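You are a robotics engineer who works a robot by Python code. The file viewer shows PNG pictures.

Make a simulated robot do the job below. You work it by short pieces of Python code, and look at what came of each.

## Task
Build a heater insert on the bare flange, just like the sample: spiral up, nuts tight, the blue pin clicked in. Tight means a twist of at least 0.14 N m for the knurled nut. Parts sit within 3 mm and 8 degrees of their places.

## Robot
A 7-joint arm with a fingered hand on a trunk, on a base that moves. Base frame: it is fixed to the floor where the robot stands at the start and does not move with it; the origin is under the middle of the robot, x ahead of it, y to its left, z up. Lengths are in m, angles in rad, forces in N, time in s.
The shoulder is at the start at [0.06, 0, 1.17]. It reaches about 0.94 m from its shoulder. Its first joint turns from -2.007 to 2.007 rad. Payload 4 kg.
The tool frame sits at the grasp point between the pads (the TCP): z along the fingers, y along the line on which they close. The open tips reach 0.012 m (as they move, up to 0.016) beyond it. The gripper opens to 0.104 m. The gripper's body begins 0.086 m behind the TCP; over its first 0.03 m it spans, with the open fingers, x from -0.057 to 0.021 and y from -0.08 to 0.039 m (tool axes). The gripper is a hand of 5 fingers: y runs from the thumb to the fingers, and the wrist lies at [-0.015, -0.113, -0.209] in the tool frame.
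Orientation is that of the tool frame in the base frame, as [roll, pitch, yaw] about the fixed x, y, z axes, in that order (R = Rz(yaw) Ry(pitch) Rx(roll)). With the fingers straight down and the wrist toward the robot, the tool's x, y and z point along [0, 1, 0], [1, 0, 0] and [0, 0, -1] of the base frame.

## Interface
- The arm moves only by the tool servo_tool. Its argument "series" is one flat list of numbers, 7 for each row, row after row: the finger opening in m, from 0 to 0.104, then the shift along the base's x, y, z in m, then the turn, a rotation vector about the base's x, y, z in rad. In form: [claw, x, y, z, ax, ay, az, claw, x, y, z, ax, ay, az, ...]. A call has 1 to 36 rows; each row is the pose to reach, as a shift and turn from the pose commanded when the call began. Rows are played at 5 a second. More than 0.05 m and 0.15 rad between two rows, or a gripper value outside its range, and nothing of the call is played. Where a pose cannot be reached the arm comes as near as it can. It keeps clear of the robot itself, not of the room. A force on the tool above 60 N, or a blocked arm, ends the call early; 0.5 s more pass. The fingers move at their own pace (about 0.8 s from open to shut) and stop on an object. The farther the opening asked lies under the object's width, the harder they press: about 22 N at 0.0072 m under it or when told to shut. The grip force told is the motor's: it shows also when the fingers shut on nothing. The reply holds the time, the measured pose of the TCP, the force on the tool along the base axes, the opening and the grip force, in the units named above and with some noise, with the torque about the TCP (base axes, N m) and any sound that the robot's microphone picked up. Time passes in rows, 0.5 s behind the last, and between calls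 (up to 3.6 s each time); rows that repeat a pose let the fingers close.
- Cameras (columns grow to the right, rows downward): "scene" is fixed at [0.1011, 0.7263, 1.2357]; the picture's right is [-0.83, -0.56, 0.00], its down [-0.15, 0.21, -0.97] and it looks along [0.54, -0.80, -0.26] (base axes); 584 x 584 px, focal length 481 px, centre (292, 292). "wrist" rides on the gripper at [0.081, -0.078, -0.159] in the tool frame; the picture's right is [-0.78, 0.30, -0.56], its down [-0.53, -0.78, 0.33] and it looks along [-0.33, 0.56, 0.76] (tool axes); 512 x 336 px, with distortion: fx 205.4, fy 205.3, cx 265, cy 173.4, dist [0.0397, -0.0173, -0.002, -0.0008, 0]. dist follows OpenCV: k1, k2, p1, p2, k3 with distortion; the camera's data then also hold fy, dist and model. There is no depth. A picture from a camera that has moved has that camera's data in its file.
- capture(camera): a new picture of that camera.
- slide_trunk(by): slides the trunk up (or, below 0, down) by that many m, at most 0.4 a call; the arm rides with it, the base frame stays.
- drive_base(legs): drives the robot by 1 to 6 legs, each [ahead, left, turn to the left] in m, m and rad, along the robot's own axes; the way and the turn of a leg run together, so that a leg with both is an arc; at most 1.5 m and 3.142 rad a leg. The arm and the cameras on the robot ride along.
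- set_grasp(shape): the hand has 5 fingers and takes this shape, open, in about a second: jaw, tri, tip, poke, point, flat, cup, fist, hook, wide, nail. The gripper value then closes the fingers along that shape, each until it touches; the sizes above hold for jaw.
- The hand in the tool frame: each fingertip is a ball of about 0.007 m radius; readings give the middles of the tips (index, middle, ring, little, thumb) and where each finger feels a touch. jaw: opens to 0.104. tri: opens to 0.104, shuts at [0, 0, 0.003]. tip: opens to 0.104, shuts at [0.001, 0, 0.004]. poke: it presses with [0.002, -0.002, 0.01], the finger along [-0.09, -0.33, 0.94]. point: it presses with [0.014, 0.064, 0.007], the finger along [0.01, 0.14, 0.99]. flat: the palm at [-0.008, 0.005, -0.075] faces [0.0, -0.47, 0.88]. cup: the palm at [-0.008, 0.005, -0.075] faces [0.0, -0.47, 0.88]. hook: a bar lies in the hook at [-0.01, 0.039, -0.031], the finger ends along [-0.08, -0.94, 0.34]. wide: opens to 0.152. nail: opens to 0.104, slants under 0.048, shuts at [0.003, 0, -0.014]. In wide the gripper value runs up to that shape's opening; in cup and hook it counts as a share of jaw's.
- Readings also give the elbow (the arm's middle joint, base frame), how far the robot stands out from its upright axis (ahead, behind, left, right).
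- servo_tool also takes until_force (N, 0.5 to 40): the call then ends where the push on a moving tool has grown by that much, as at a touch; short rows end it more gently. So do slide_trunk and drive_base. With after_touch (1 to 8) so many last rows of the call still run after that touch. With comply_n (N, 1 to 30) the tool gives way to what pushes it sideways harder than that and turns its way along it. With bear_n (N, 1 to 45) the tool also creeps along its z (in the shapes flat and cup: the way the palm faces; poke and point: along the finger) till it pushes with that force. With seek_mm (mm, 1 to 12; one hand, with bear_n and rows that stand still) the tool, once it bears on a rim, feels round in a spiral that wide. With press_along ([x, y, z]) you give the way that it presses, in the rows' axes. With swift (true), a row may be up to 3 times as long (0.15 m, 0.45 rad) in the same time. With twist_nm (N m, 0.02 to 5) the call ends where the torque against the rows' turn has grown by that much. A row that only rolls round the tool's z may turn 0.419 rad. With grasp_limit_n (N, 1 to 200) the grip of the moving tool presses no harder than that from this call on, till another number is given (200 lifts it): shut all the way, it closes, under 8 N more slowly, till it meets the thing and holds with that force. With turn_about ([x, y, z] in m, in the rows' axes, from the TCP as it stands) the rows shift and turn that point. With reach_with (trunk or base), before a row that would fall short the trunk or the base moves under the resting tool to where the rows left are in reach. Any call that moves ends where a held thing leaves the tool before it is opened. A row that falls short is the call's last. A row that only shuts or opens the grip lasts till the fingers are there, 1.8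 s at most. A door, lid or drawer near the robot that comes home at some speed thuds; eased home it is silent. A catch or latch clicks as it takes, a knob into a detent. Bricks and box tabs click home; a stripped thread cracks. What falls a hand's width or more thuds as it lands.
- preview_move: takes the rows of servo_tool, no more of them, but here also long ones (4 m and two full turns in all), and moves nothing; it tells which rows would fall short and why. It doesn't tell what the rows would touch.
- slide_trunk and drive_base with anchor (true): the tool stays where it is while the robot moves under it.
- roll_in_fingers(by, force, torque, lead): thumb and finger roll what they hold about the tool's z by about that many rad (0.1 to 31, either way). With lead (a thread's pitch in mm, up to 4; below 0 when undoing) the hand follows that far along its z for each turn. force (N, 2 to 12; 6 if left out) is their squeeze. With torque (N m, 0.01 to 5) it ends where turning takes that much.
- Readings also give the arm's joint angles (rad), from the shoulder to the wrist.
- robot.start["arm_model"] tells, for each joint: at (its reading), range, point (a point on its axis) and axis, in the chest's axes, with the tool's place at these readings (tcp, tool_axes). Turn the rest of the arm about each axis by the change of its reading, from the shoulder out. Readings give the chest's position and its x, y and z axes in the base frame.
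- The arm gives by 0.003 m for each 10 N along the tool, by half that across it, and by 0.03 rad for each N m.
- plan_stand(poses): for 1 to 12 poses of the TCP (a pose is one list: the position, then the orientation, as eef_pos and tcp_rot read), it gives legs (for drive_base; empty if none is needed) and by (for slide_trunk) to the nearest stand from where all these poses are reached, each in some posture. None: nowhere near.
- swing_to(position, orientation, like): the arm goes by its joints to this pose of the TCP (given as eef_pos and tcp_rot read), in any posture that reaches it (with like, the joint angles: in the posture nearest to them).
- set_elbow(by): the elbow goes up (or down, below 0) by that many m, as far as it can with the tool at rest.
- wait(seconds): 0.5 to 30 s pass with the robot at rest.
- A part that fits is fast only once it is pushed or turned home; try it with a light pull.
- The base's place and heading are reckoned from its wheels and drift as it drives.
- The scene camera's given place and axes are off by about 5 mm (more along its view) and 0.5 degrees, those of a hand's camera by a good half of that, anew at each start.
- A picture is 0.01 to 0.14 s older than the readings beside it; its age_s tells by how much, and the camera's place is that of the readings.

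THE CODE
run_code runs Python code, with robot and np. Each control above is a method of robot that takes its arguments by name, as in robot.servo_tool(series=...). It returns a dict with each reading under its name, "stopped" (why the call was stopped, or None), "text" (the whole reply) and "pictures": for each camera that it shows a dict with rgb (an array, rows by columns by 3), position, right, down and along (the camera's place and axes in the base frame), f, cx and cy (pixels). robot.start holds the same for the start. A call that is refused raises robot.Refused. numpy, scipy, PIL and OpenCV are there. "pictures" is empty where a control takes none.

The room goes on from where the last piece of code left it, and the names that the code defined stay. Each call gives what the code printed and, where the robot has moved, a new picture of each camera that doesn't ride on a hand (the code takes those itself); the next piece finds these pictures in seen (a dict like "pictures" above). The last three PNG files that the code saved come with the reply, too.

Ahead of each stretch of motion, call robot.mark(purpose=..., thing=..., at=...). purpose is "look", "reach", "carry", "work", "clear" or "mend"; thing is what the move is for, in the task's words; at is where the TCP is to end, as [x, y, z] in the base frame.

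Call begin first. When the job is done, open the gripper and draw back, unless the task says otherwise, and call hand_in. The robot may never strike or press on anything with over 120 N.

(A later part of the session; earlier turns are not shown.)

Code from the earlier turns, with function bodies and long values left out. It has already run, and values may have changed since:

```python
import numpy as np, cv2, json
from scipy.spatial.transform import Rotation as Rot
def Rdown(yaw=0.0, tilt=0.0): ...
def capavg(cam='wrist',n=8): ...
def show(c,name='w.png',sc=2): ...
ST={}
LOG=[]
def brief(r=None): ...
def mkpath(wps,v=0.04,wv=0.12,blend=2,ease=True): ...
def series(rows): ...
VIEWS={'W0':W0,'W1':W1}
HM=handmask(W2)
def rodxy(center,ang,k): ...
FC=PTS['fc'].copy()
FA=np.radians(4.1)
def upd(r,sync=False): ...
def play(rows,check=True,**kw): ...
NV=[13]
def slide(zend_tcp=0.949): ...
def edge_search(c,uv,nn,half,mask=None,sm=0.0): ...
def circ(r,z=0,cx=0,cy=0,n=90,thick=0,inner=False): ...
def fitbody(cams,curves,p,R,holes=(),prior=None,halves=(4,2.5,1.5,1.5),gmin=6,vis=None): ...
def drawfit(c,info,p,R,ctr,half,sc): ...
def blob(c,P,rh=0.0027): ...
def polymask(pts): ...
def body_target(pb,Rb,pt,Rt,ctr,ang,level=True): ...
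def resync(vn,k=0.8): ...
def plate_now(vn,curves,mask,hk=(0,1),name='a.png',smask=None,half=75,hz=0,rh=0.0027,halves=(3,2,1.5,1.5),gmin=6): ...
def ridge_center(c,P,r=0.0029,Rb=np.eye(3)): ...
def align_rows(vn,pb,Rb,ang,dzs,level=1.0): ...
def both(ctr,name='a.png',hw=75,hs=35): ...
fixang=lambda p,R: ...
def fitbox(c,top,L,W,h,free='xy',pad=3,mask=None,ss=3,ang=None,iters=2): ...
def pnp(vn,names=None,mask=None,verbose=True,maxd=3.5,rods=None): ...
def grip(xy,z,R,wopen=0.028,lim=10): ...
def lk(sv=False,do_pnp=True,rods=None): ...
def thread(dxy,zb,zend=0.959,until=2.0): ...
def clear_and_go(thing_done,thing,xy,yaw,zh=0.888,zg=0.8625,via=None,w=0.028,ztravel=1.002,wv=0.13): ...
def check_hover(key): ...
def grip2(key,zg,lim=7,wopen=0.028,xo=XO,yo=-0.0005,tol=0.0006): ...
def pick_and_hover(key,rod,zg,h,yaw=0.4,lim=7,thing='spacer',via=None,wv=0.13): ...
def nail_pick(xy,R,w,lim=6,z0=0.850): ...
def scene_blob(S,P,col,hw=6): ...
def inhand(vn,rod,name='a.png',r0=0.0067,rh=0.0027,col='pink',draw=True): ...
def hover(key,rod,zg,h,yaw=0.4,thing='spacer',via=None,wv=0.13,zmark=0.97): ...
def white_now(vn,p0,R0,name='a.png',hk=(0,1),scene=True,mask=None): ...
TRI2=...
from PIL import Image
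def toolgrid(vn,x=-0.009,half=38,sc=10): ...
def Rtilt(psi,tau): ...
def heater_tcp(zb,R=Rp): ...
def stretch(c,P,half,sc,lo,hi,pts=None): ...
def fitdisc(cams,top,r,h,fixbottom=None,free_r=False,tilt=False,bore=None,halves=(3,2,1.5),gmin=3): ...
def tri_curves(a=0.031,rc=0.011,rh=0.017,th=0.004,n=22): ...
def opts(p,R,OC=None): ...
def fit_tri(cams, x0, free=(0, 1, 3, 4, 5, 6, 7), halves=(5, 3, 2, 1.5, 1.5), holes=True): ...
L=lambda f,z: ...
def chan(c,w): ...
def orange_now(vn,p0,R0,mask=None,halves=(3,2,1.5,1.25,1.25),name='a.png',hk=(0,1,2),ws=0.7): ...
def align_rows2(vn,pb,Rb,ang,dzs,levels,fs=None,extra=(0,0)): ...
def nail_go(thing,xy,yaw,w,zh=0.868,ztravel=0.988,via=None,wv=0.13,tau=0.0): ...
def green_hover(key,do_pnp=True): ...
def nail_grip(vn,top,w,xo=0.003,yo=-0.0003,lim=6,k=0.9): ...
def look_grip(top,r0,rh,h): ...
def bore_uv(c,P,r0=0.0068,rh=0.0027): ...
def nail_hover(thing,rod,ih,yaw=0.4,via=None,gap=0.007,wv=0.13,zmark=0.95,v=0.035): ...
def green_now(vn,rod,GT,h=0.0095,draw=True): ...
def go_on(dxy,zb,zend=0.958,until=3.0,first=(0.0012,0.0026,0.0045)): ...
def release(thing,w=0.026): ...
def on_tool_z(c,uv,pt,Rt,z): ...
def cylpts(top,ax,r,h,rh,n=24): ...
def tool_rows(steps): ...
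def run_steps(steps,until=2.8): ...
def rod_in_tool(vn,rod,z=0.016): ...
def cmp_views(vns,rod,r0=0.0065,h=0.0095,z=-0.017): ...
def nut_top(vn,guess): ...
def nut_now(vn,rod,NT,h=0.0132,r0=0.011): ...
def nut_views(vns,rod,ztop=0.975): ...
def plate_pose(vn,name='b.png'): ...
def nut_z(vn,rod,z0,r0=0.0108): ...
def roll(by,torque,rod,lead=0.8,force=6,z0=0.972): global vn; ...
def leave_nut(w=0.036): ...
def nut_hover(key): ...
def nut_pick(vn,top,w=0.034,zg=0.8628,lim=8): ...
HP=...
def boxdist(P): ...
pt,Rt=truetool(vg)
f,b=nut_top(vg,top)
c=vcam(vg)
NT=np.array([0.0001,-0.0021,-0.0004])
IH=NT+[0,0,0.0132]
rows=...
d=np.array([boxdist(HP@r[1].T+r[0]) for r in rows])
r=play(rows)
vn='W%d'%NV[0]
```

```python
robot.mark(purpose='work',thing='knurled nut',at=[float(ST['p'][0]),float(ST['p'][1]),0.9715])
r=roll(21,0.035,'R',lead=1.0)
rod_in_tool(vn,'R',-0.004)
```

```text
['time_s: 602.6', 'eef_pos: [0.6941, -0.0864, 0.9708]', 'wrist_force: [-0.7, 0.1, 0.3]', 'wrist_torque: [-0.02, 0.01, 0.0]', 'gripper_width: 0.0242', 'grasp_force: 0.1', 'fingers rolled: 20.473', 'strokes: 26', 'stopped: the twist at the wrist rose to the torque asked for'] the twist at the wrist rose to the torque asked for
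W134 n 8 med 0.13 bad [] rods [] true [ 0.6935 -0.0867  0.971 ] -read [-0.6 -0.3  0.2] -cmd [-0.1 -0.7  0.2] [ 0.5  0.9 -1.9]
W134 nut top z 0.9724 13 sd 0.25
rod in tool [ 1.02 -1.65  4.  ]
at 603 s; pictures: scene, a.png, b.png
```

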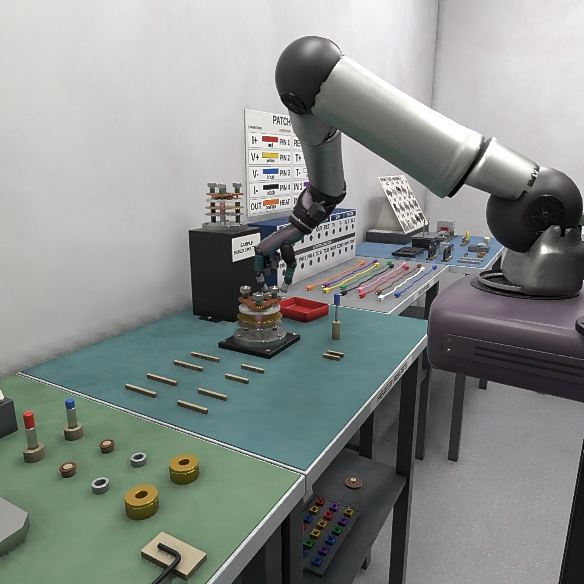

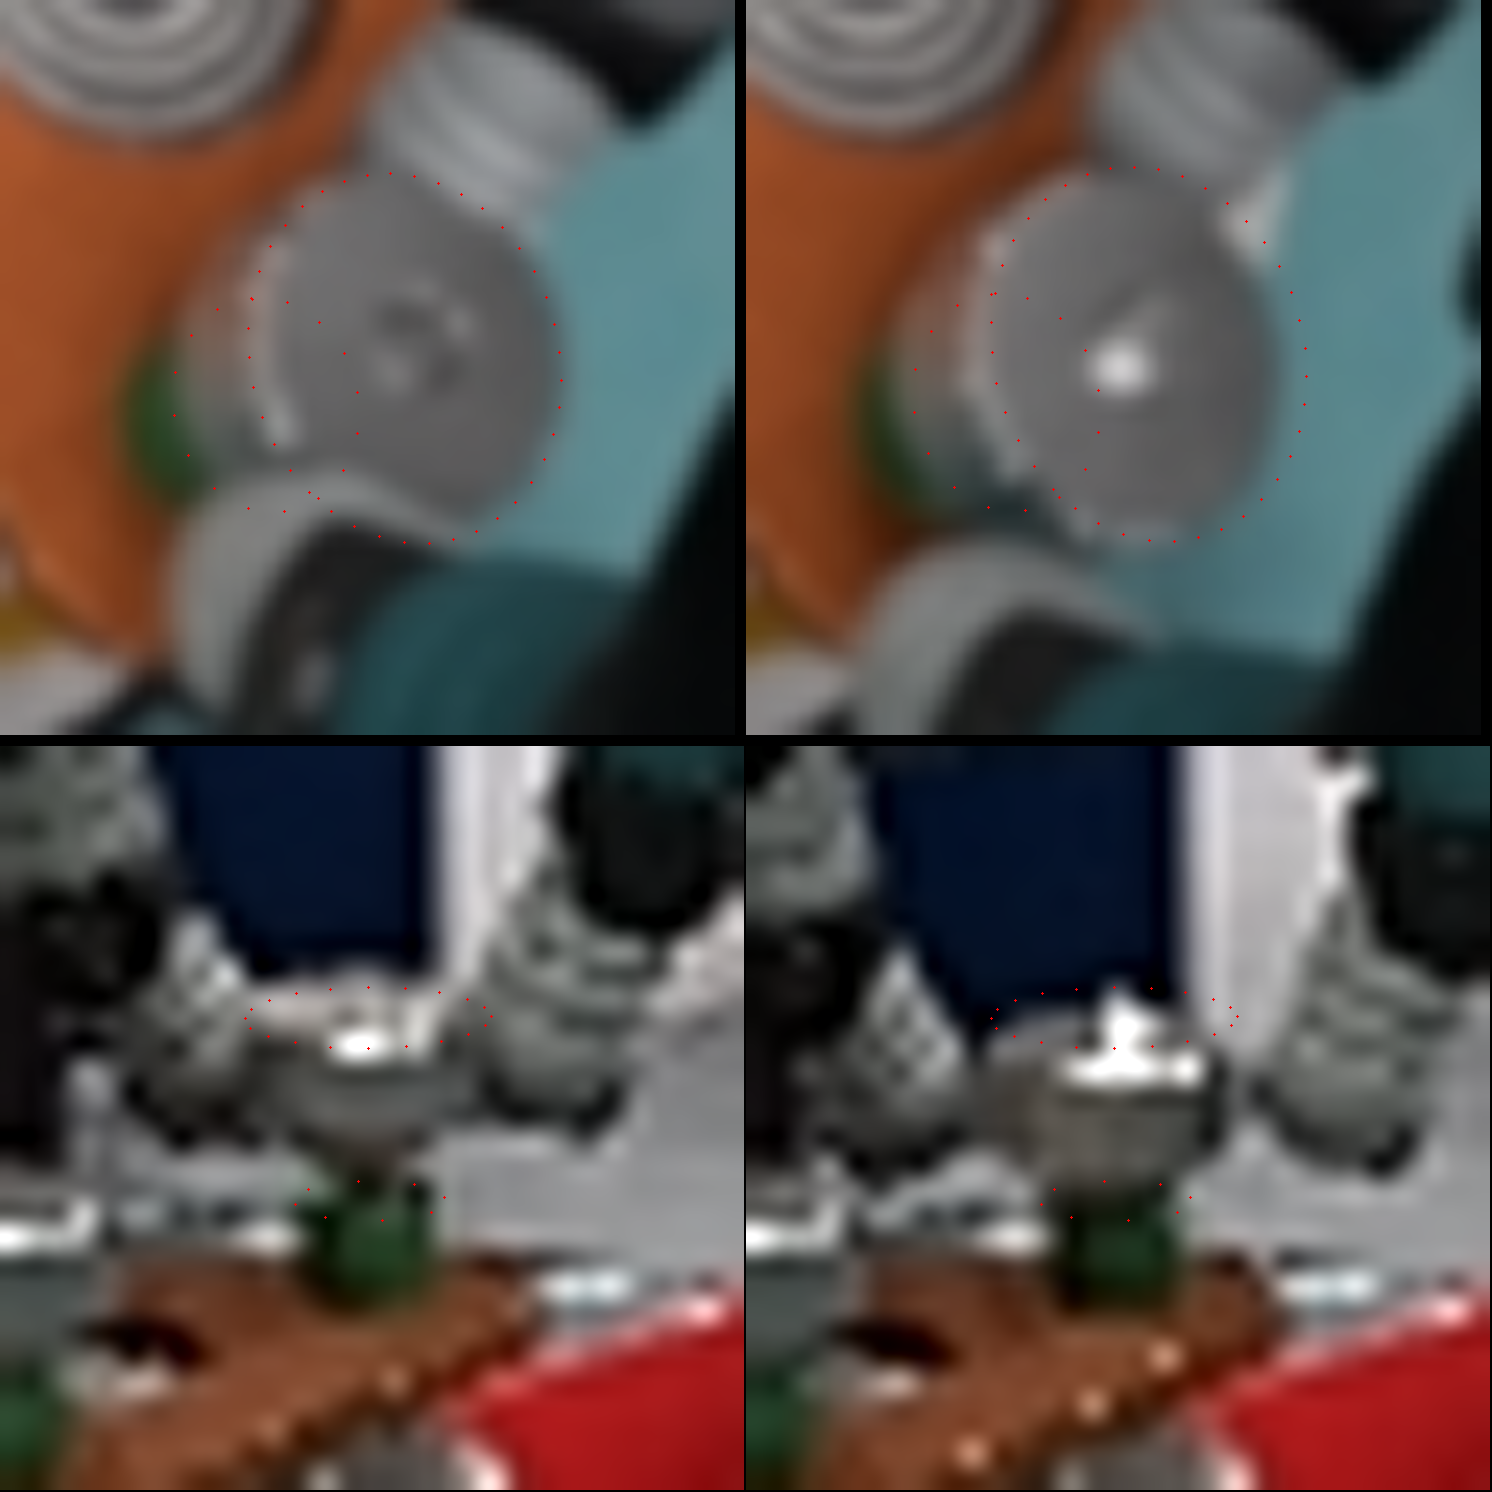

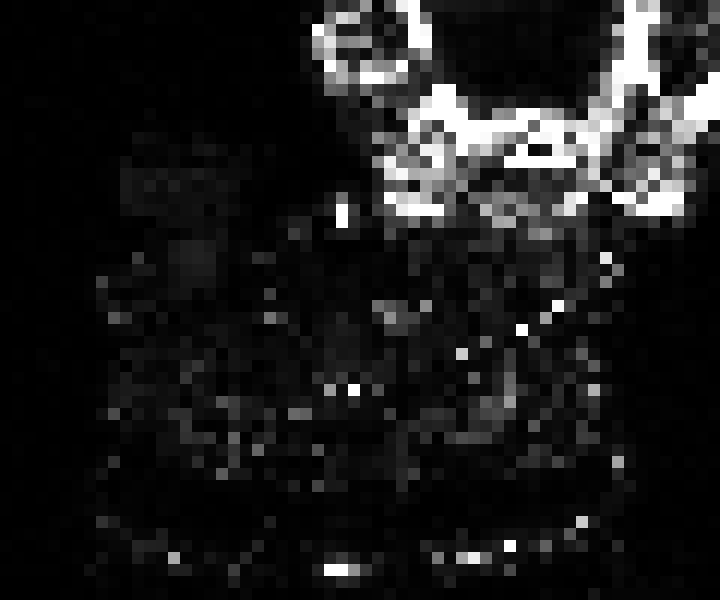

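```python
resync(vn)
rl=rodxy(FC,FA,'R');p=ST['p'].copy();R0=ST['R'];R1=Rdown(1.0)
CT=np.array([-0.0003,0.0008,0])   # nut axis in the tool frame for the three-finger grip
t=np.r_[rl,0.972]-R1@CT
robot.mark(purpose='reach',thing='knurled nut',at=[float(t[0]),float(t[1]),0.972])
r=play(mkpath([(p+[0,0,0.001],R0,0.036),(p+[0,0,0.012],Rdown(0.72),0.036,0.012),(np.r_[t[:2],0.998],R1,0.036,0.015)],0.02,0.13,1.0))
r=robot.set_grasp(shape='tri');upd(r);brief(r);ST['w']=r['gripper_width']
rows=[(np.r_[t[:2],z],R1,0.036) for z in (0.997,0.995,0.991,0.985,0.978,0.973,0.972)]
r=play(rows);print(r['fingertips'])
vn=lk(do_pnp=False);pnp(vn,mask=TRI2);VIEWS[vn]['S']=capavg('scene',24);rod_in_tool(vn,'R',-0.004);nut_views([vn],'R',0.9724);show(VIEWS[vn],'w.png')
```

```text
t 604.1 p [0.6914, -0.0874, 0.9985] yaw 0.999 z [-0.0014  0.0016 -1.    ] F [0.2, 0.0, -0.5] T [0.0, 0.0, 0.04] w 0.0341 g 0.1 stop None ["joints allow a turn about the tool's z of: [4.538, -2.269]"]
   read-cmd [ 0.6 -0.1  0.5] q [-0.3, 1.035, -1.117, 1.611, 1.562, 1.517, -2.194] chest z 1.168
t 605.0 p [0.6914, -0.0875, 0.9984] yaw 0.996 z [-0.0054  0.0028 -1.    ] F [-1.1, -0.6, -0.2] T [0.04, -0.06, 0.03] w 0.0936 g 0.0 stop None []
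t 607.0 p [0.6909, -0.0875, 0.9715] yaw 0.996 z [-0.0054  0.0028 -1.    ] F [-0.2, 0.4, 0.0] T [-0.02, 0.01, -0.01] w 0.0358 g 0.1 stop None ["joints allow a turn about the tool's z of: [4.538, -2.443]"]
   read-cmd [ 0.1 -0.2 -0.5] q [-0.279, 1.073, -1.073, 1.613, 1.592, 1.484, -2.227] chest z 1.168
[[0.0078, 0.0232, 0.0039], [-0.0091, 0.0257, 0.0042], [-0.025, -0.0065, -0.0545], [-0.0364, -0.0082, -0.0625], [0.0009, -0.0252, 0.0031]]
W135 n 9 med 0.11 bad [] rods [] true [ 0.6909 -0.0879  0.9722] -read [ 0.  -0.4  0.7] -cmd [ 0.1 -0.6  0.2] [ 2.5  3.5 -4.4]
rod in tool [0.07 1.24 4.  ]
at 607 s; pictures: scene, a.png, w.png
```

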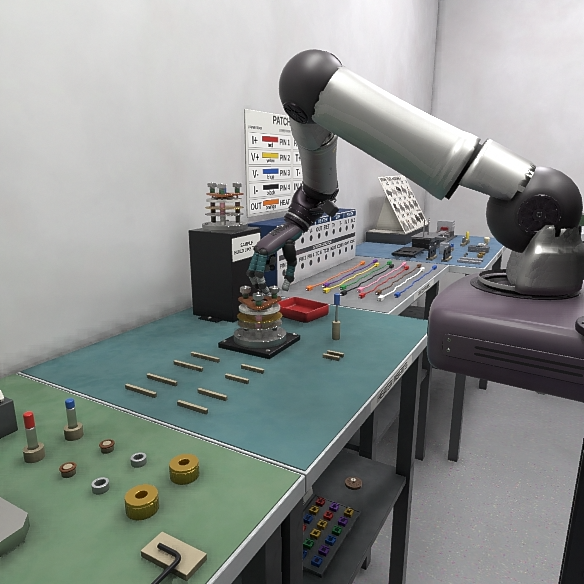

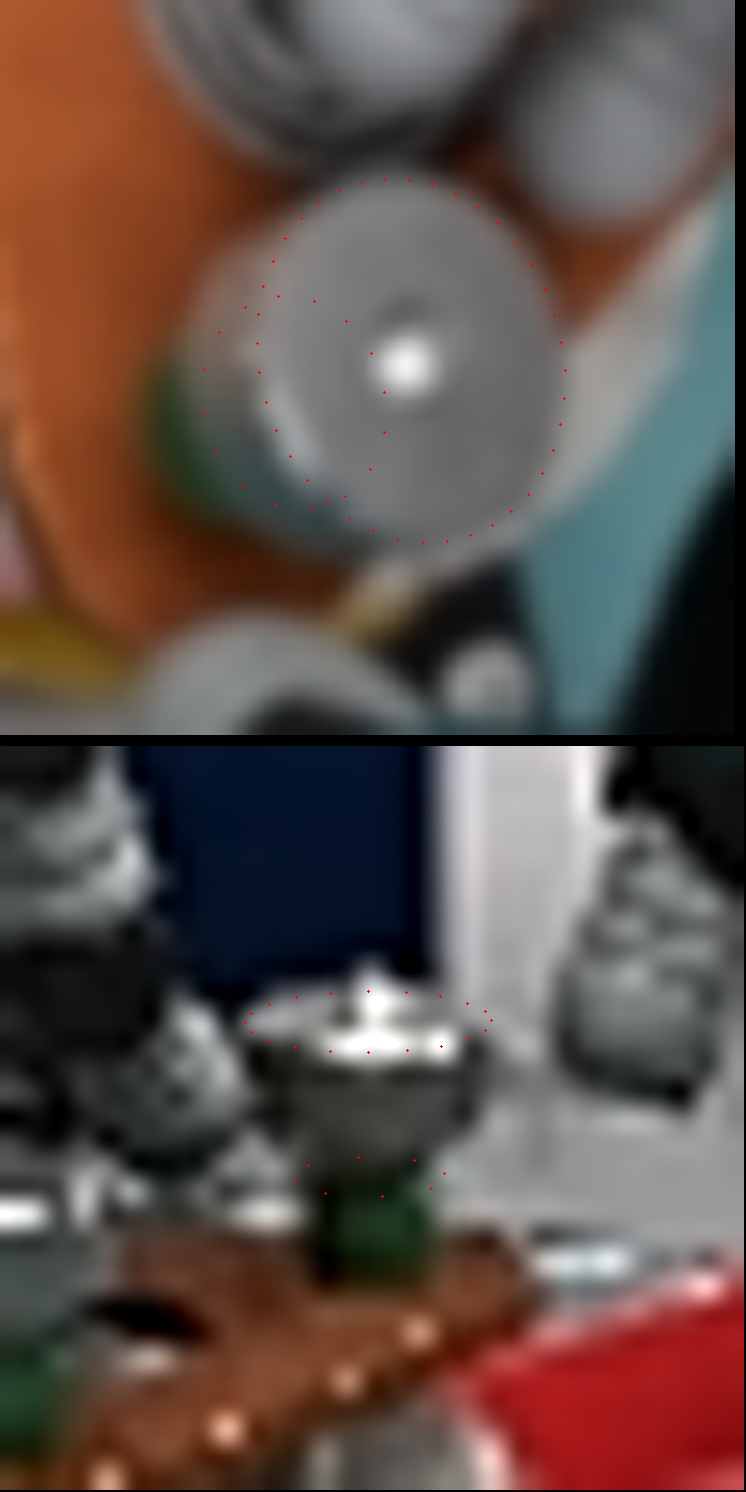

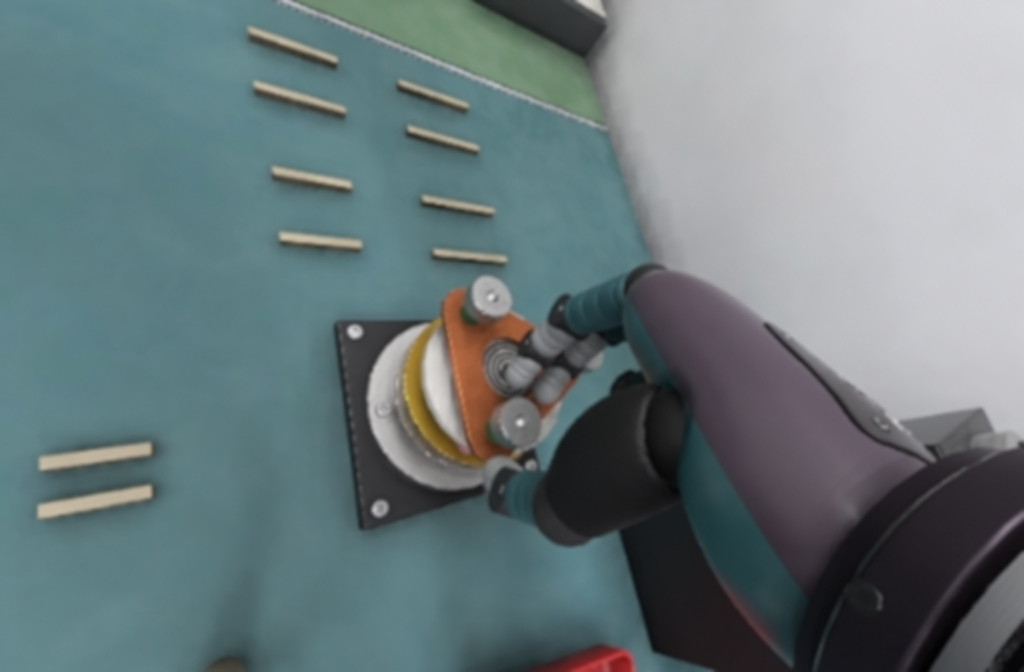

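```python
resync(vn,1.0)
p=ST['p'].copy();R=ST['R']
robot.mark(purpose='work',thing='knurled nut',at=[float(p[0]),float(p[1]),float(p[2])])
r=play([(p,R,0.0),(p,R,0.0)],grasp_limit_n=200);print(r['text'])
vn=lk(do_pnp=False);pnp(vn,mask=TRI2);VIEWS[vn]['S']=capavg('scene',24);rod_in_tool(vn,'R',-0.004);nut_views([vn],'R',0.9724)
```

```text
t 609.2 p [0.6933, -0.0871, 0.9719] yaw 0.999 z [-0.0022  0.0021 -1.    ] F [1.9, -0.3, -0.3] T [0.06, -0.03, 0.05] w 0.0122 g 22.3 stop None ['mean force: [0.99, 0.45, 0.08]', 'touch: [[0.0076, 0.0094, 0.0046], [-0.0077, 0.0082, 0.0043], -, -, [0.001, -0.0107, 0.0022]]', "joints allow a turn about the tool's z of: [4.538, -2.443]"]
   read-cmd [ 2.4  0.8 -0.3] q [-0.278, 1.073, -1.072, 1.611, 1.593, 1.485, -2.229] chest z 1.168
time_s: 609.2
eef_pos: [0.6933, -0.0871, 0.9719]
tcp_rot: [3.141, -0.003, 2.57]
wrist_force: [1.9, -0.3, -0.3]
mean force: [0.99, 0.45, 0.08]
wrist_torque: [0.06, -0.03, 0.05]
gripper_width: 0.0122
grasp_force: 22.3
shape: tri
fingertips: [[0.0106, 0.013, 0.0043], [-0.009, 0.0121, 0.003], [-0.0251, -0.0072, -0.0632], [-0.0363, -0.007, -0.0679], [-0.0004, -0.0154, 0.0019]]
touch: [[0.0076, 0.0094, 0.0046], [-0.0077, 0.0082, 0.0043], -, -, [0.001, -0.0107, 0.0022]]
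joint angles: [-0.278, 1.073, -1.072, 1.611, 1.593, 1.485, -2.229]
elbow: [0.4903, 0.0842, 1.3352]
joints allow a turn about the tool's z of: [4.538, -2.443]
trunk travel left (down, up): [-0.748, 0.242]
robot x, y, heading: [0.1359, -0.0012, 0.004]
stands out: [0.621, 0.276, 0.276, 0.276]
chest position: [0.1386, -0.0001, 1.168]
chest axes: [[1.0, 0.0003, -0.0022], [-0.0003, 1.0, -0.0006], [0.0022, 0.0006, 1.0]]
W136 n 10 med 0.10 bad [] rods [] true [ 0.6917 -0.0873  0.9719] -read [-1.6 -0.2 -0. ] -cmd [ 0.8  0.5 -0.4] [ 2.8  1.8 -3.1]
rod in tool [0.48 0.36 4.  ]
at 609 s; pictures: scene, a.png
```

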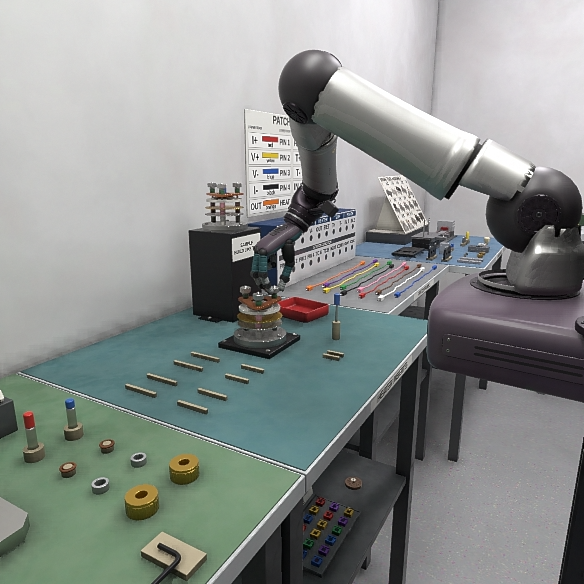

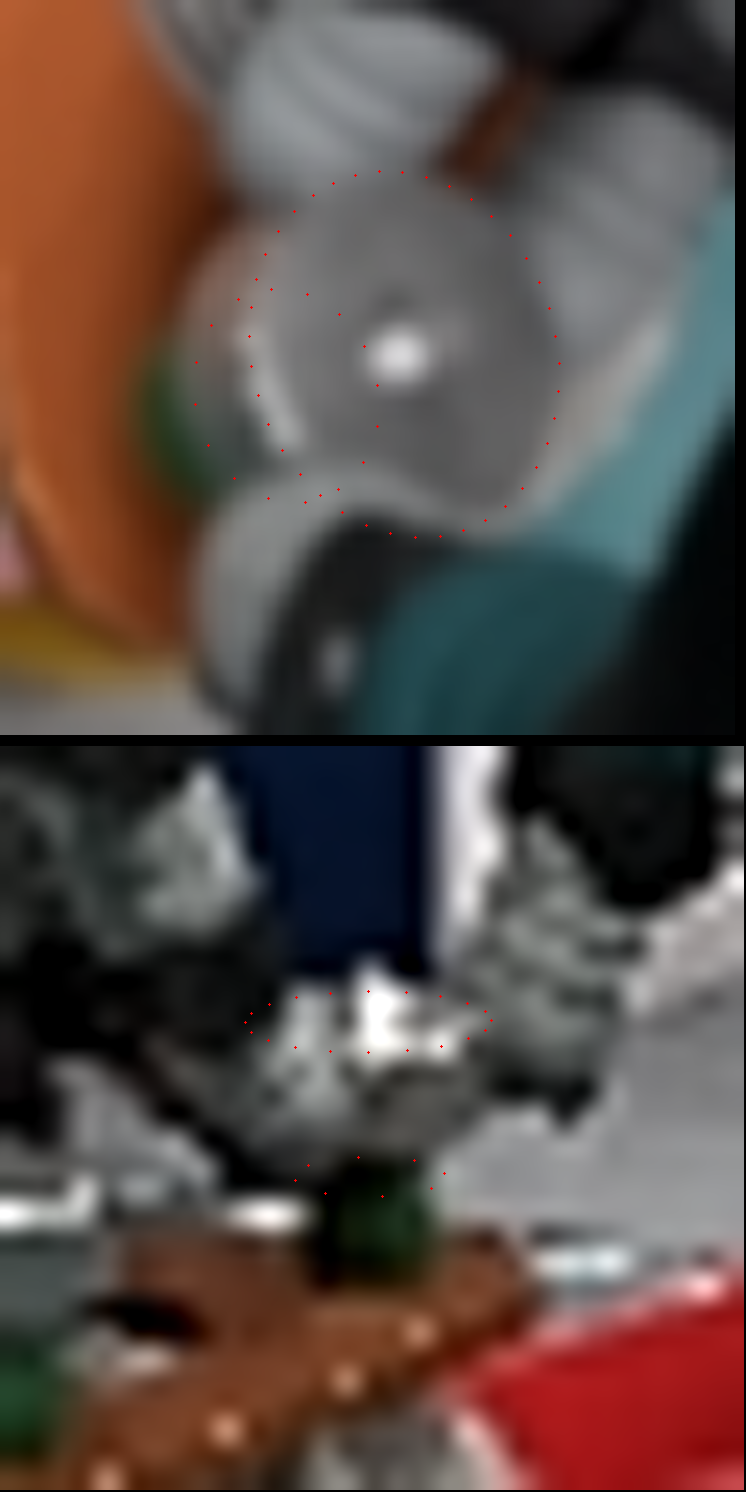

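```python
def psi_of(R): return float(np.arctan2(R[1,1],R[0,1]))
def twist(rod,ang,tw=0.2,step=0.05):
    rl=np.r_[rodxy(FC,FA,rod),0];p=ST['p'].copy();R=ST['R'].copy();rl[2]=p[2];n=int(round(abs(ang)/step));rows=[]
    for k in range(1,n+1):
        Z=Rot.from_euler('z',-ang*k/n).as_matrix();rows.append((rl+Z@(p-rl),Z@R,0.0))
    r=robot.servo_tool(series=series(rows),twist_nm=tw);upd(r);ST['w']=0.0
    if r['stopped']:
        Z=Rot.from_euler('z',psi_of(ST['mR'])-psi_of(R)).as_matrix();ST['p']=rl+Z@(p-rl);ST['R']=Z@R
    else: ST['p'],ST['R']=rows[-1][0],rows[-1][1]
    brief(r);print(r['fingertips']);return r
r=twist('R',0.5)
```

```text
t 611.6 p [0.6928, -0.0866, 0.972] yaw 0.503 z [ 0.0062  0.0045 -1.    ] F [4.1, -1.8, -0.2] T [0.04, -0.07, 0.04] w 0.0122 g 22.1 stop None ['touch: [[0.0076, 0.01, 0.0047], [-0.0071, 0.0076, 0.0036], -, -, [0.0014, -0.0097, 0.0018]]', "joints allow a turn about the tool's z of: [4.189, -2.967]"]
[[0.0082, 0.0125, 0.0037], [-0.0102, 0.0114, 0.0039], [-0.025, -0.004, -0.0656], [-0.0368, -0.0055, -0.0713], [0.0, -0.0146, 0.002]]
at 612 s; pictures: scene
```

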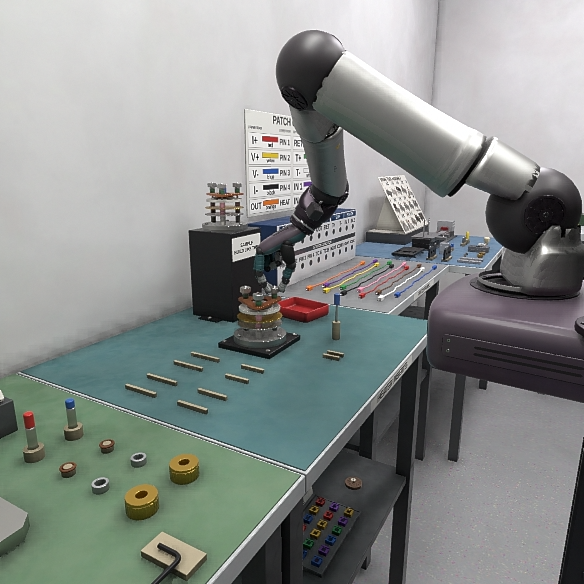

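```python
def twist(rod,ang,tw=0.2,step=0.05,d=(0,0,0)):
    rl=np.r_[rodxy(FC,FA,rod),0];p=ST['p'].copy();R=ST['R'].copy();rl[2]=p[2];n=int(round(abs(ang)/step));rows=[];d=np.array(d,float)
    for k in range(1,n+1):
        Z=Rot.from_euler('z',-ang*k/n).as_matrix();rows.append((rl+Z@(p+d*min(1,k/2)-rl),Z@R,0.0))
    t=robot.preview_move(series=series(rows))['text'];assert t.startswith('every row'),t
    r=robot.servo_tool(series=series(rows),twist_nm=tw);upd(r);ST['w']=0.0
    if r['stopped']:
        Z=Rot.from_euler('z',psi_of(ST['mR'])-psi_of(R)).as_matrix();ST['p']=rl+Z@(p+d-rl);ST['R']=Z@R
    else: ST['p'],ST['R']=rows[-1][0],rows[-1][1]
    brief(r);print(r['fingertips']);return r
r=twist('R',0.7,tw=0.16,step=0.07,d=(0.0005,-0.0002,0))
```

```text
t 614.1 p [0.6915, -0.0883, 0.971] yaw -0.200 z [ 0.0055 -0.0011 -1.    ] F [2.6, -1.8, 0.0] T [-0.03, -0.02, 0.07] w 0.0107 g 21.8 stop None ['touch: [[0.0067, 0.0088, 0.0034], [-0.0071, 0.0086, 0.0044], -, -, [0.0004, -0.0095, 0.0031]]', "joints allow a turn about the tool's z of: [3.491, -3.665]"]
[[0.0082, 0.0125, 0.0037], [-0.0079, 0.0116, 0.0049], [-0.025, -0.004, -0.0656], [-0.0368, -0.0055, -0.0713], [-0.0011, -0.015, 0.0013]]
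at 614 s; pictures: scene
```

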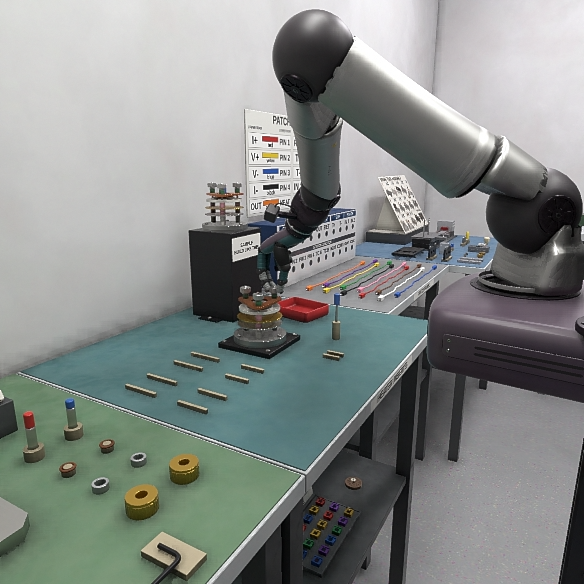

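```python
vn=lk(do_pnp=False);pnp(vn,mask=TRI2);VIEWS[vn]['S']=capavg('scene',24);rod_in_tool(vn,'R',-0.004);V1=vn
r=twist('R',0.7,tw=0.12,step=0.07,d=(0.0003,-0.0002,0))
vn=lk(do_pnp=False);pnp(vn,mask=TRI2);VIEWS[vn]['S']=capavg('scene',24);rod_in_tool(vn,'R',-0.004);nut_views([V1,vn],'R',0.9724)
```

```text
W137 n 6 med 0.06 bad [] rods [] true [ 0.6917 -0.0872  0.9718] -read [0.2 1.1 0.8] -cmd [ 1.1 -0.2 -0.4] [-1.  -4.1  2.8]
rod in tool [ 0.43 -0.24  4.  ]
t 616.6 p [0.6904, -0.0884, 0.9716] yaw -0.901 z [ 0.004  -0.0002 -1.    ] F [2.1, -2.1, -0.2] T [-0.04, -0.02, 0.07] w 0.0107 g 22.3 stop None ['touch: [[0.0072, 0.0088, 0.005], [-0.0075, 0.0083, 0.0039], -, -, [0.0016, -0.0098, 0.002]]', "joints allow a turn about the tool's z of: [2.793, -0.175]"]
[[0.0082, 0.0125, 0.0037], [-0.0079, 0.0116, 0.0049], [-0.025, -0.004, -0.0656], [-0.0368, -0.0055, -0.0713], [0.0, -0.0152, 0.0023]]
W138 n 5 med 0.22 bad ['scr2'] rods [] true [ 0.6906 -0.0869  0.9719] -read [0.2 1.5 0.3] -cmd [-0.  -0.2 -0.3] [-1.2 -3.2 -2. ]
rod in tool [0.75 0.46 4.  ]
at 617 s; pictures: scene, a.png
```

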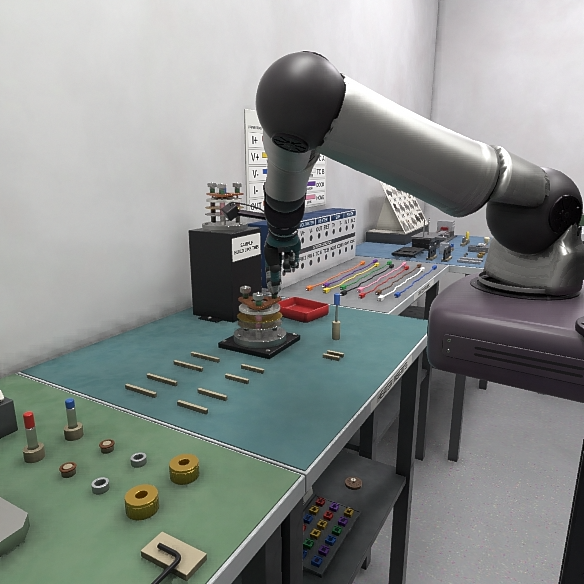

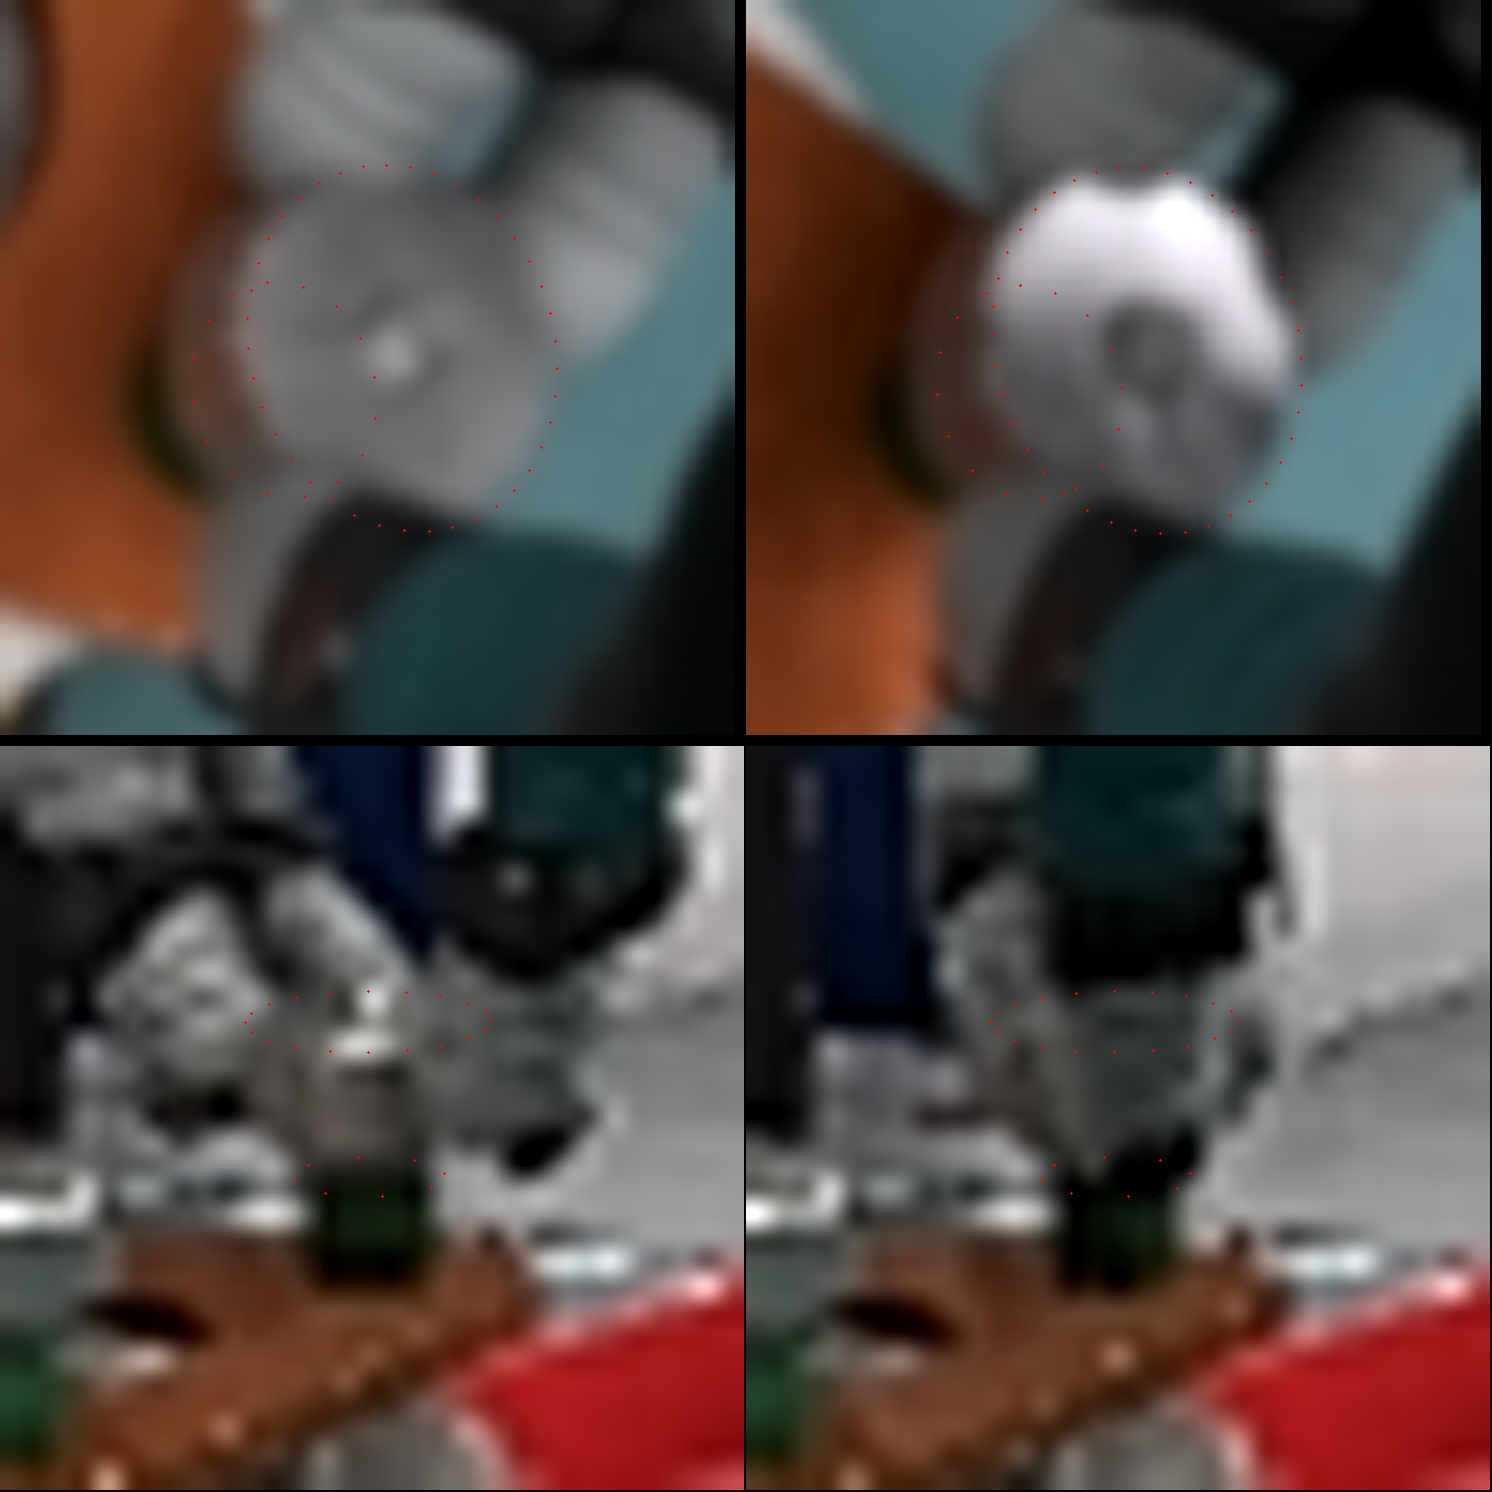

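```python
def rd(n=4,s=0.5):
    T=[];F=[]
    for k in range(n):
        r=robot.wait(seconds=s);upd(r);T.append(r['wrist_torque']);F.append(r['wrist_force'])
    print(np.array(T).T,np.mean(T,0),np.mean(F,0));return r
r=rd(4);print(r['text'])
for v_ in ['W134','W135','W136','W137','W138']: nut_z(v_,'R',0.972)
```

```text
[[-0.03 -0.05  0.   -0.01]
 [-0.01 -0.01 -0.07  0.01]
 [ 0.06  0.03  0.07  0.08]] [-0.0225 -0.02    0.06  ] [ 1.375 -3.85  -0.025]
time_s: 618.6
eef_pos: [0.6901, -0.0885, 0.9716]
tcp_rot: [3.139, -0.001, 0.668]
wrist_force: [0.8, -4.4, -0.5]
mean force: [1.5, -3.7, 0.33]
wrist_torque: [-0.01, 0.01, 0.08]
gripper_width: 0.0107
grasp_force: 22.0
shape: tri
fingertips: [[0.0082, 0.0125, 0.0037], [-0.0079, 0.0116, 0.0049], [-0.025, -0.004, -0.0656], [-0.0368, -0.0055, -0.0713], [0.0013, -0.0151, 0.0022]]
touch: [[0.0071, 0.0091, 0.0038], [-0.0056, 0.0083, 0.0038], -, -, [0.0015, -0.0106, 0.0021]]
joint angles: [-0.892, 1.208, -1.339, 1.89, 1.29, 0.6, -0.009]
elbow: [0.4015, 0.2525, 1.2931]
trunk travel left (down, up): [-0.748, 0.242]
robot x, y, heading: [0.1359, -0.0012, 0.004]
stands out: [0.595, 0.276, 0.338, 0.276]
chest position: [0.1392, 0.0004, 1.1678]
chest axes: [[1.0, 0.0003, -0.0018], [-0.0003, 1.0, -0.0008], [0.0018, 0.0008, 1.0]]
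W134 nut top z 0.9724 13 sd 0.25
W135 nut top z 0.9729 7 sd 0.27
code53:14: RuntimeWarning: invalid value encountered in cast
  if mask is not None: ok&=mask[np.clip(uv[:,1].round().astype(int),0,H_-1),np.clip(uv[:,0].round().astype(int),0,W_-1)]
W136 nut top z nan 0 sd nan
W137 nut top z 0.9722 8 sd 0.34
W138 nut top z 0.9712 7 sd 0.34
at 619 s; pictures: scene
```

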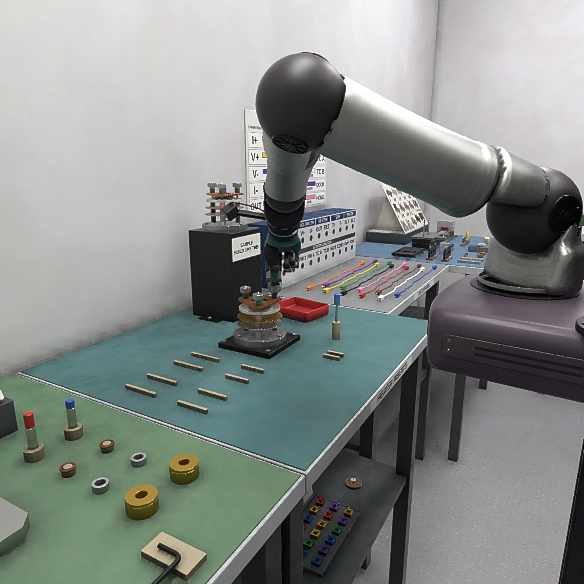

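```python
def reset_wrist(rod,psi1,z=0.972,w=0.036,CT=np.array([0.0003,0.0004,0])):
    rl=rodxy(FC,FA,rod);p0=ST['p'].copy();a0=psi_of(ST['R']);n=int(np.ceil(abs(psi1-a0)/0.14))
    rows=[(p0,ST['R'],w)];s=np.r_[0.3,0.7,np.ones(n-2),0.7,0.3];s=np.cumsum(s)/s.sum()
    e0=p0-(np.r_[rl,z]-Rdown(a0)@CT)
    for k in s:
        R=Rdown(a0+k*(psi1-a0));rows.append((np.r_[rl,z]-R@CT+e0*(1-k),R,w))
    return play(rows)
r=reset_wrist('R',1.5)
vn=lk(do_pnp=False);pnp(vn,mask=TRI2);VIEWS[vn]['S']=capavg('scene',24);rod_in_tool(vn,'R',-0.004);nut_z(vn,'R',0.972);nut_views(['W135',vn],'R',0.9724)
d=np.abs(VIEWS[vn]['S']['f32']-VIEWS['W135']['S']['f32']).mean(2)[275:325,230:290]
Image.fromarray(np.clip(d*4,0,255).astype(np.uint8)).resize((720,600),Image.NEAREST).save('b.png')
```

```text
t 624.0 p [0.691, -0.0868, 0.9727] yaw 1.496 z [-0.0052 -0.0022 -1.    ] F [-0.4, -0.3, 0.3] T [-0.02, -0.03, -0.03] w 0.0383 g 0.0 stop None ["joints allow a turn about the tool's z of: [2.094, -1.92]"]
   read-cmd [-0.8  0.4  0.7] q [-0.175, 1.107, -0.976, 1.382, 1.354, 1.658, -2.492] chest z 1.1684
W139 n 9 med 0.11 bad [] rods [] true [ 0.6906 -0.0865  0.9729] -read [-0.4  0.3  0.2] -cmd [-1.2  0.7  0.9] [-4.8 -1.2 -4.4]
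rod in tool [-0.9  -0.22  4.  ]
W139 nut top z 0.9731 10 sd 0.38
at 624 s; pictures: scene, a.png, b.png
```

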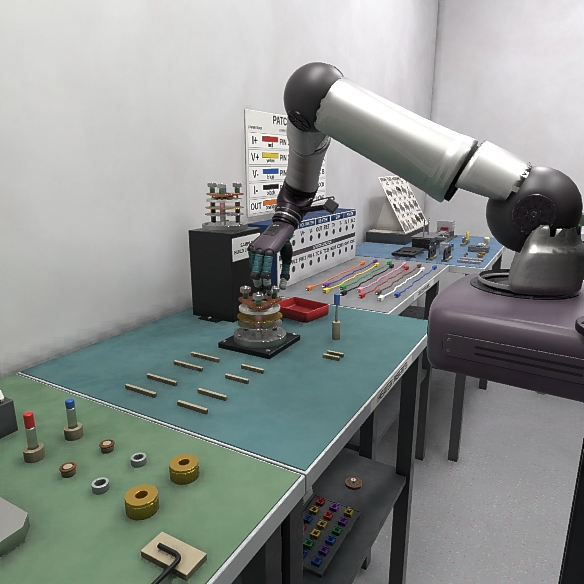

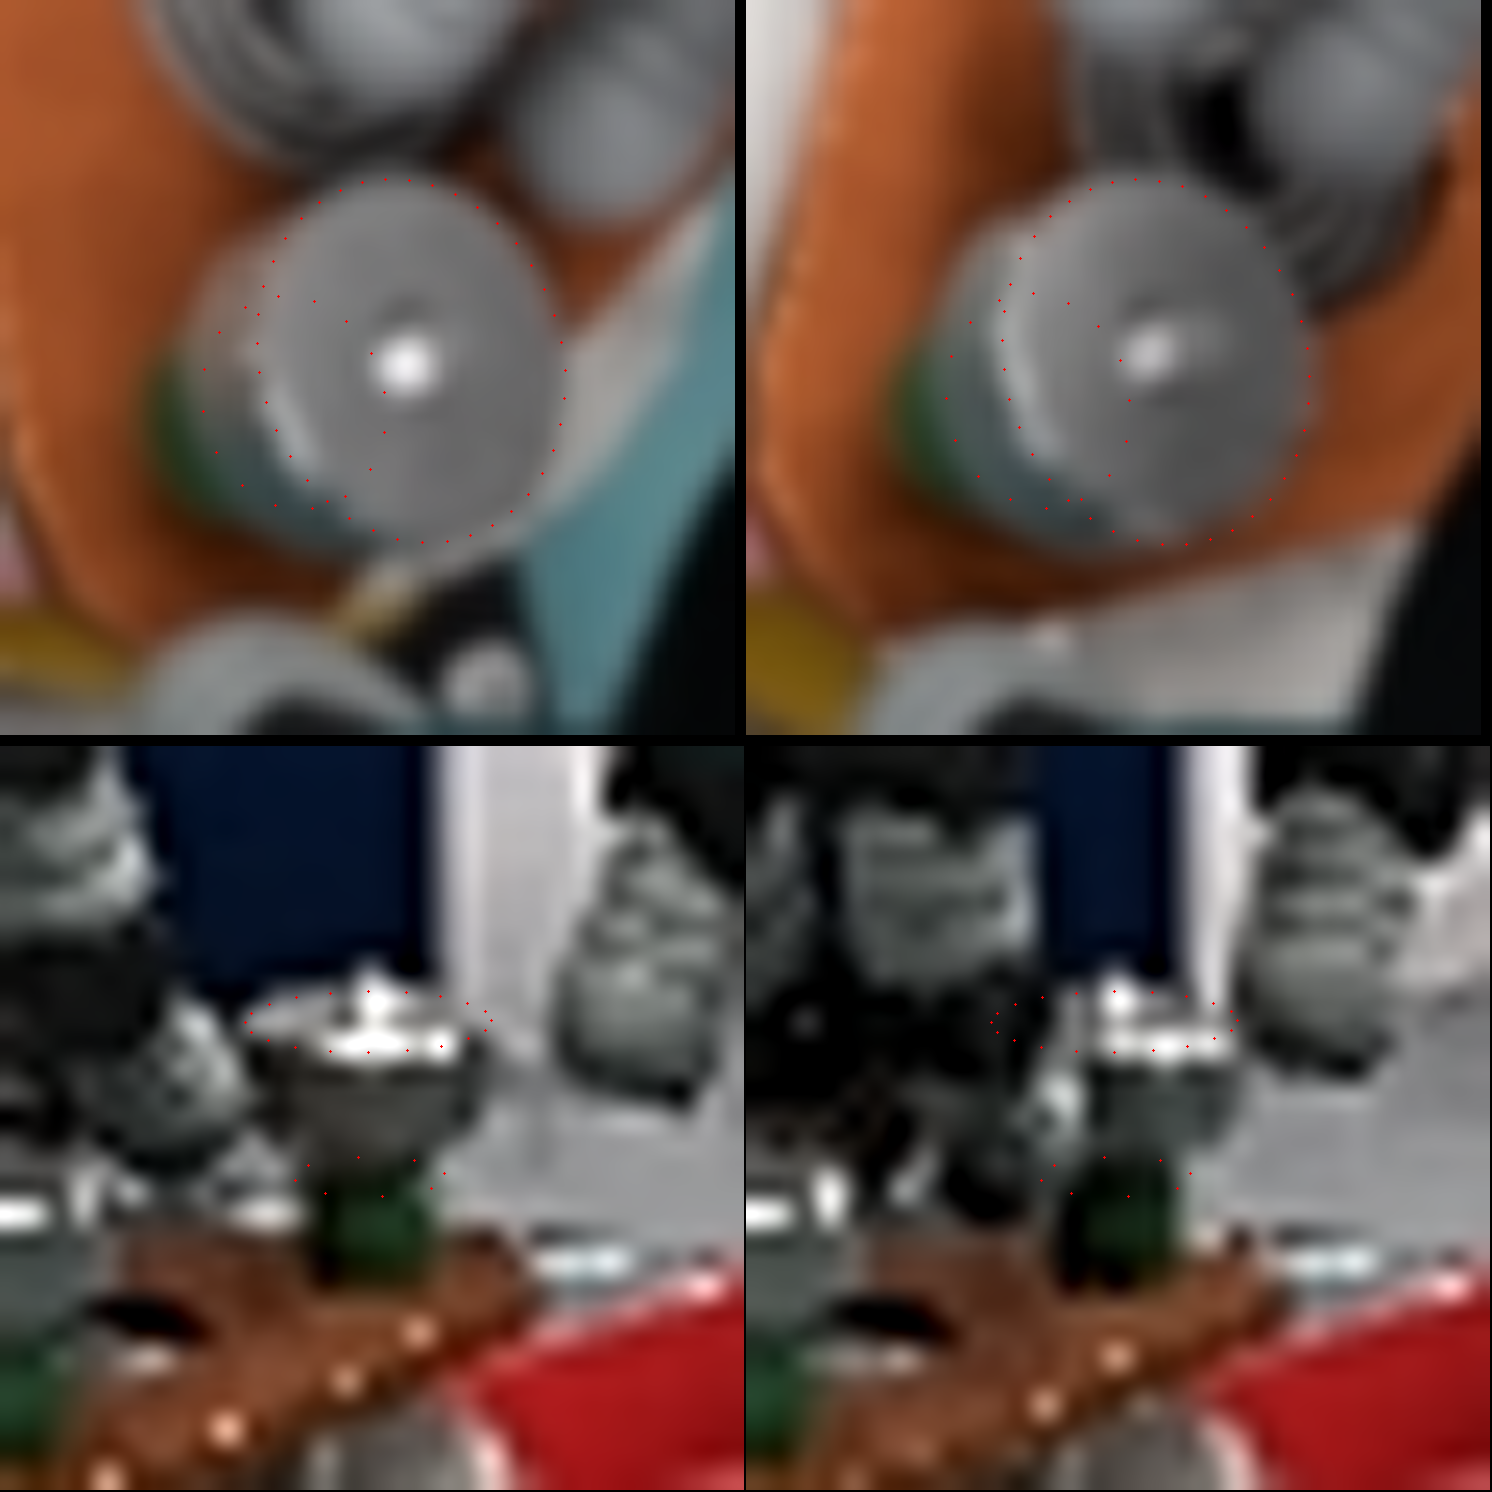

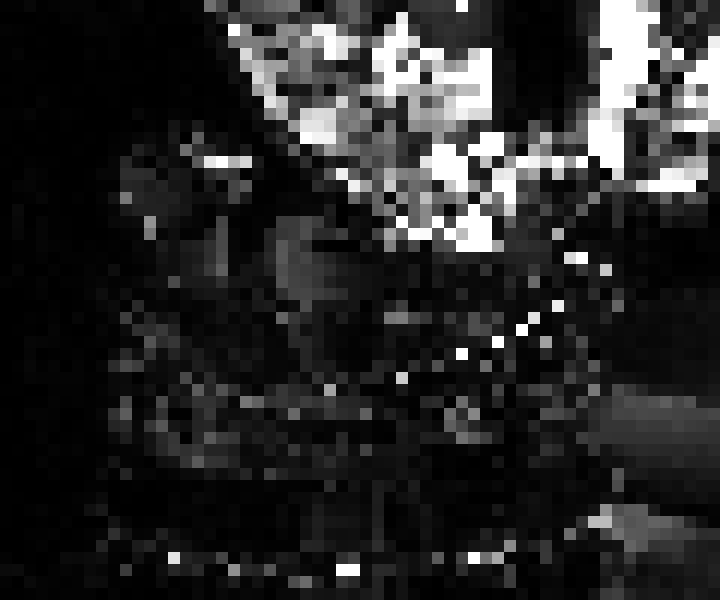

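```python
resync(vn,0.8);CT=np.array([0.0003,0.0004,0]);R=ST['R'];t=np.r_[rodxy(FC,FA,'R'),0.9718]-R@CT
r=play([(t,R,0.034),(t,R,0.0)]);print(r['fingertips'])
r=twist('R',1.2,tw=0.18,step=0.08)
```

```text
t 626.5 p [0.6915, -0.0884, 0.9713] yaw 1.496 z [-0.0052 -0.0022 -1.    ] F [-0.4, -2.1, 0.5] T [-0.01, -0.01, 0.05] w 0.0133 g 21.4 stop None ['touch: [[0.0075, 0.0095, 0.0028], [-0.0065, 0.0079, 0.0032], -, -, [-0.0001, -0.0089, 0.002]]', "joints allow a turn about the tool's z of: [2.094, -1.92]"]
   read-cmd [-0.3 -1.2 -0.5] q [-0.171, 1.11, -0.974, 1.377, 1.356, 1.656, -2.491] chest z 1.1684
[[0.0095, 0.0144, 0.0035], [-0.0101, 0.012, 0.0031], [-0.0252, -0.0063, -0.0639], [-0.0367, -0.0076, -0.0691], [-0.0005, -0.0137, 0.0025]]
t 630.0 p [0.691, -0.0876, 0.9707] yaw 0.301 z [ 0.0022  0.0017 -1.    ] F [-0.9, -3.8, -1.3] T [0.0, -0.03, 0.12] w 0.0127 g 21.9 stop None ['touch: [[0.0076, 0.0098, 0.0045], [-0.0059, 0.0083, 0.0032], -, -, [-0.0003, -0.0094, 0.0018]]', "joints allow a turn about the tool's z of: [0.873, -3.142]"]
[[0.0098, 0.0139, 0.0042], [-0.0103, 0.0103, 0.0026], [-0.0255, -0.0045, -0.065], [-0.0371, -0.0051, -0.0697], [-0.0025, -0.0143, 0.0017]]
at 630 s; pictures: scene
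```

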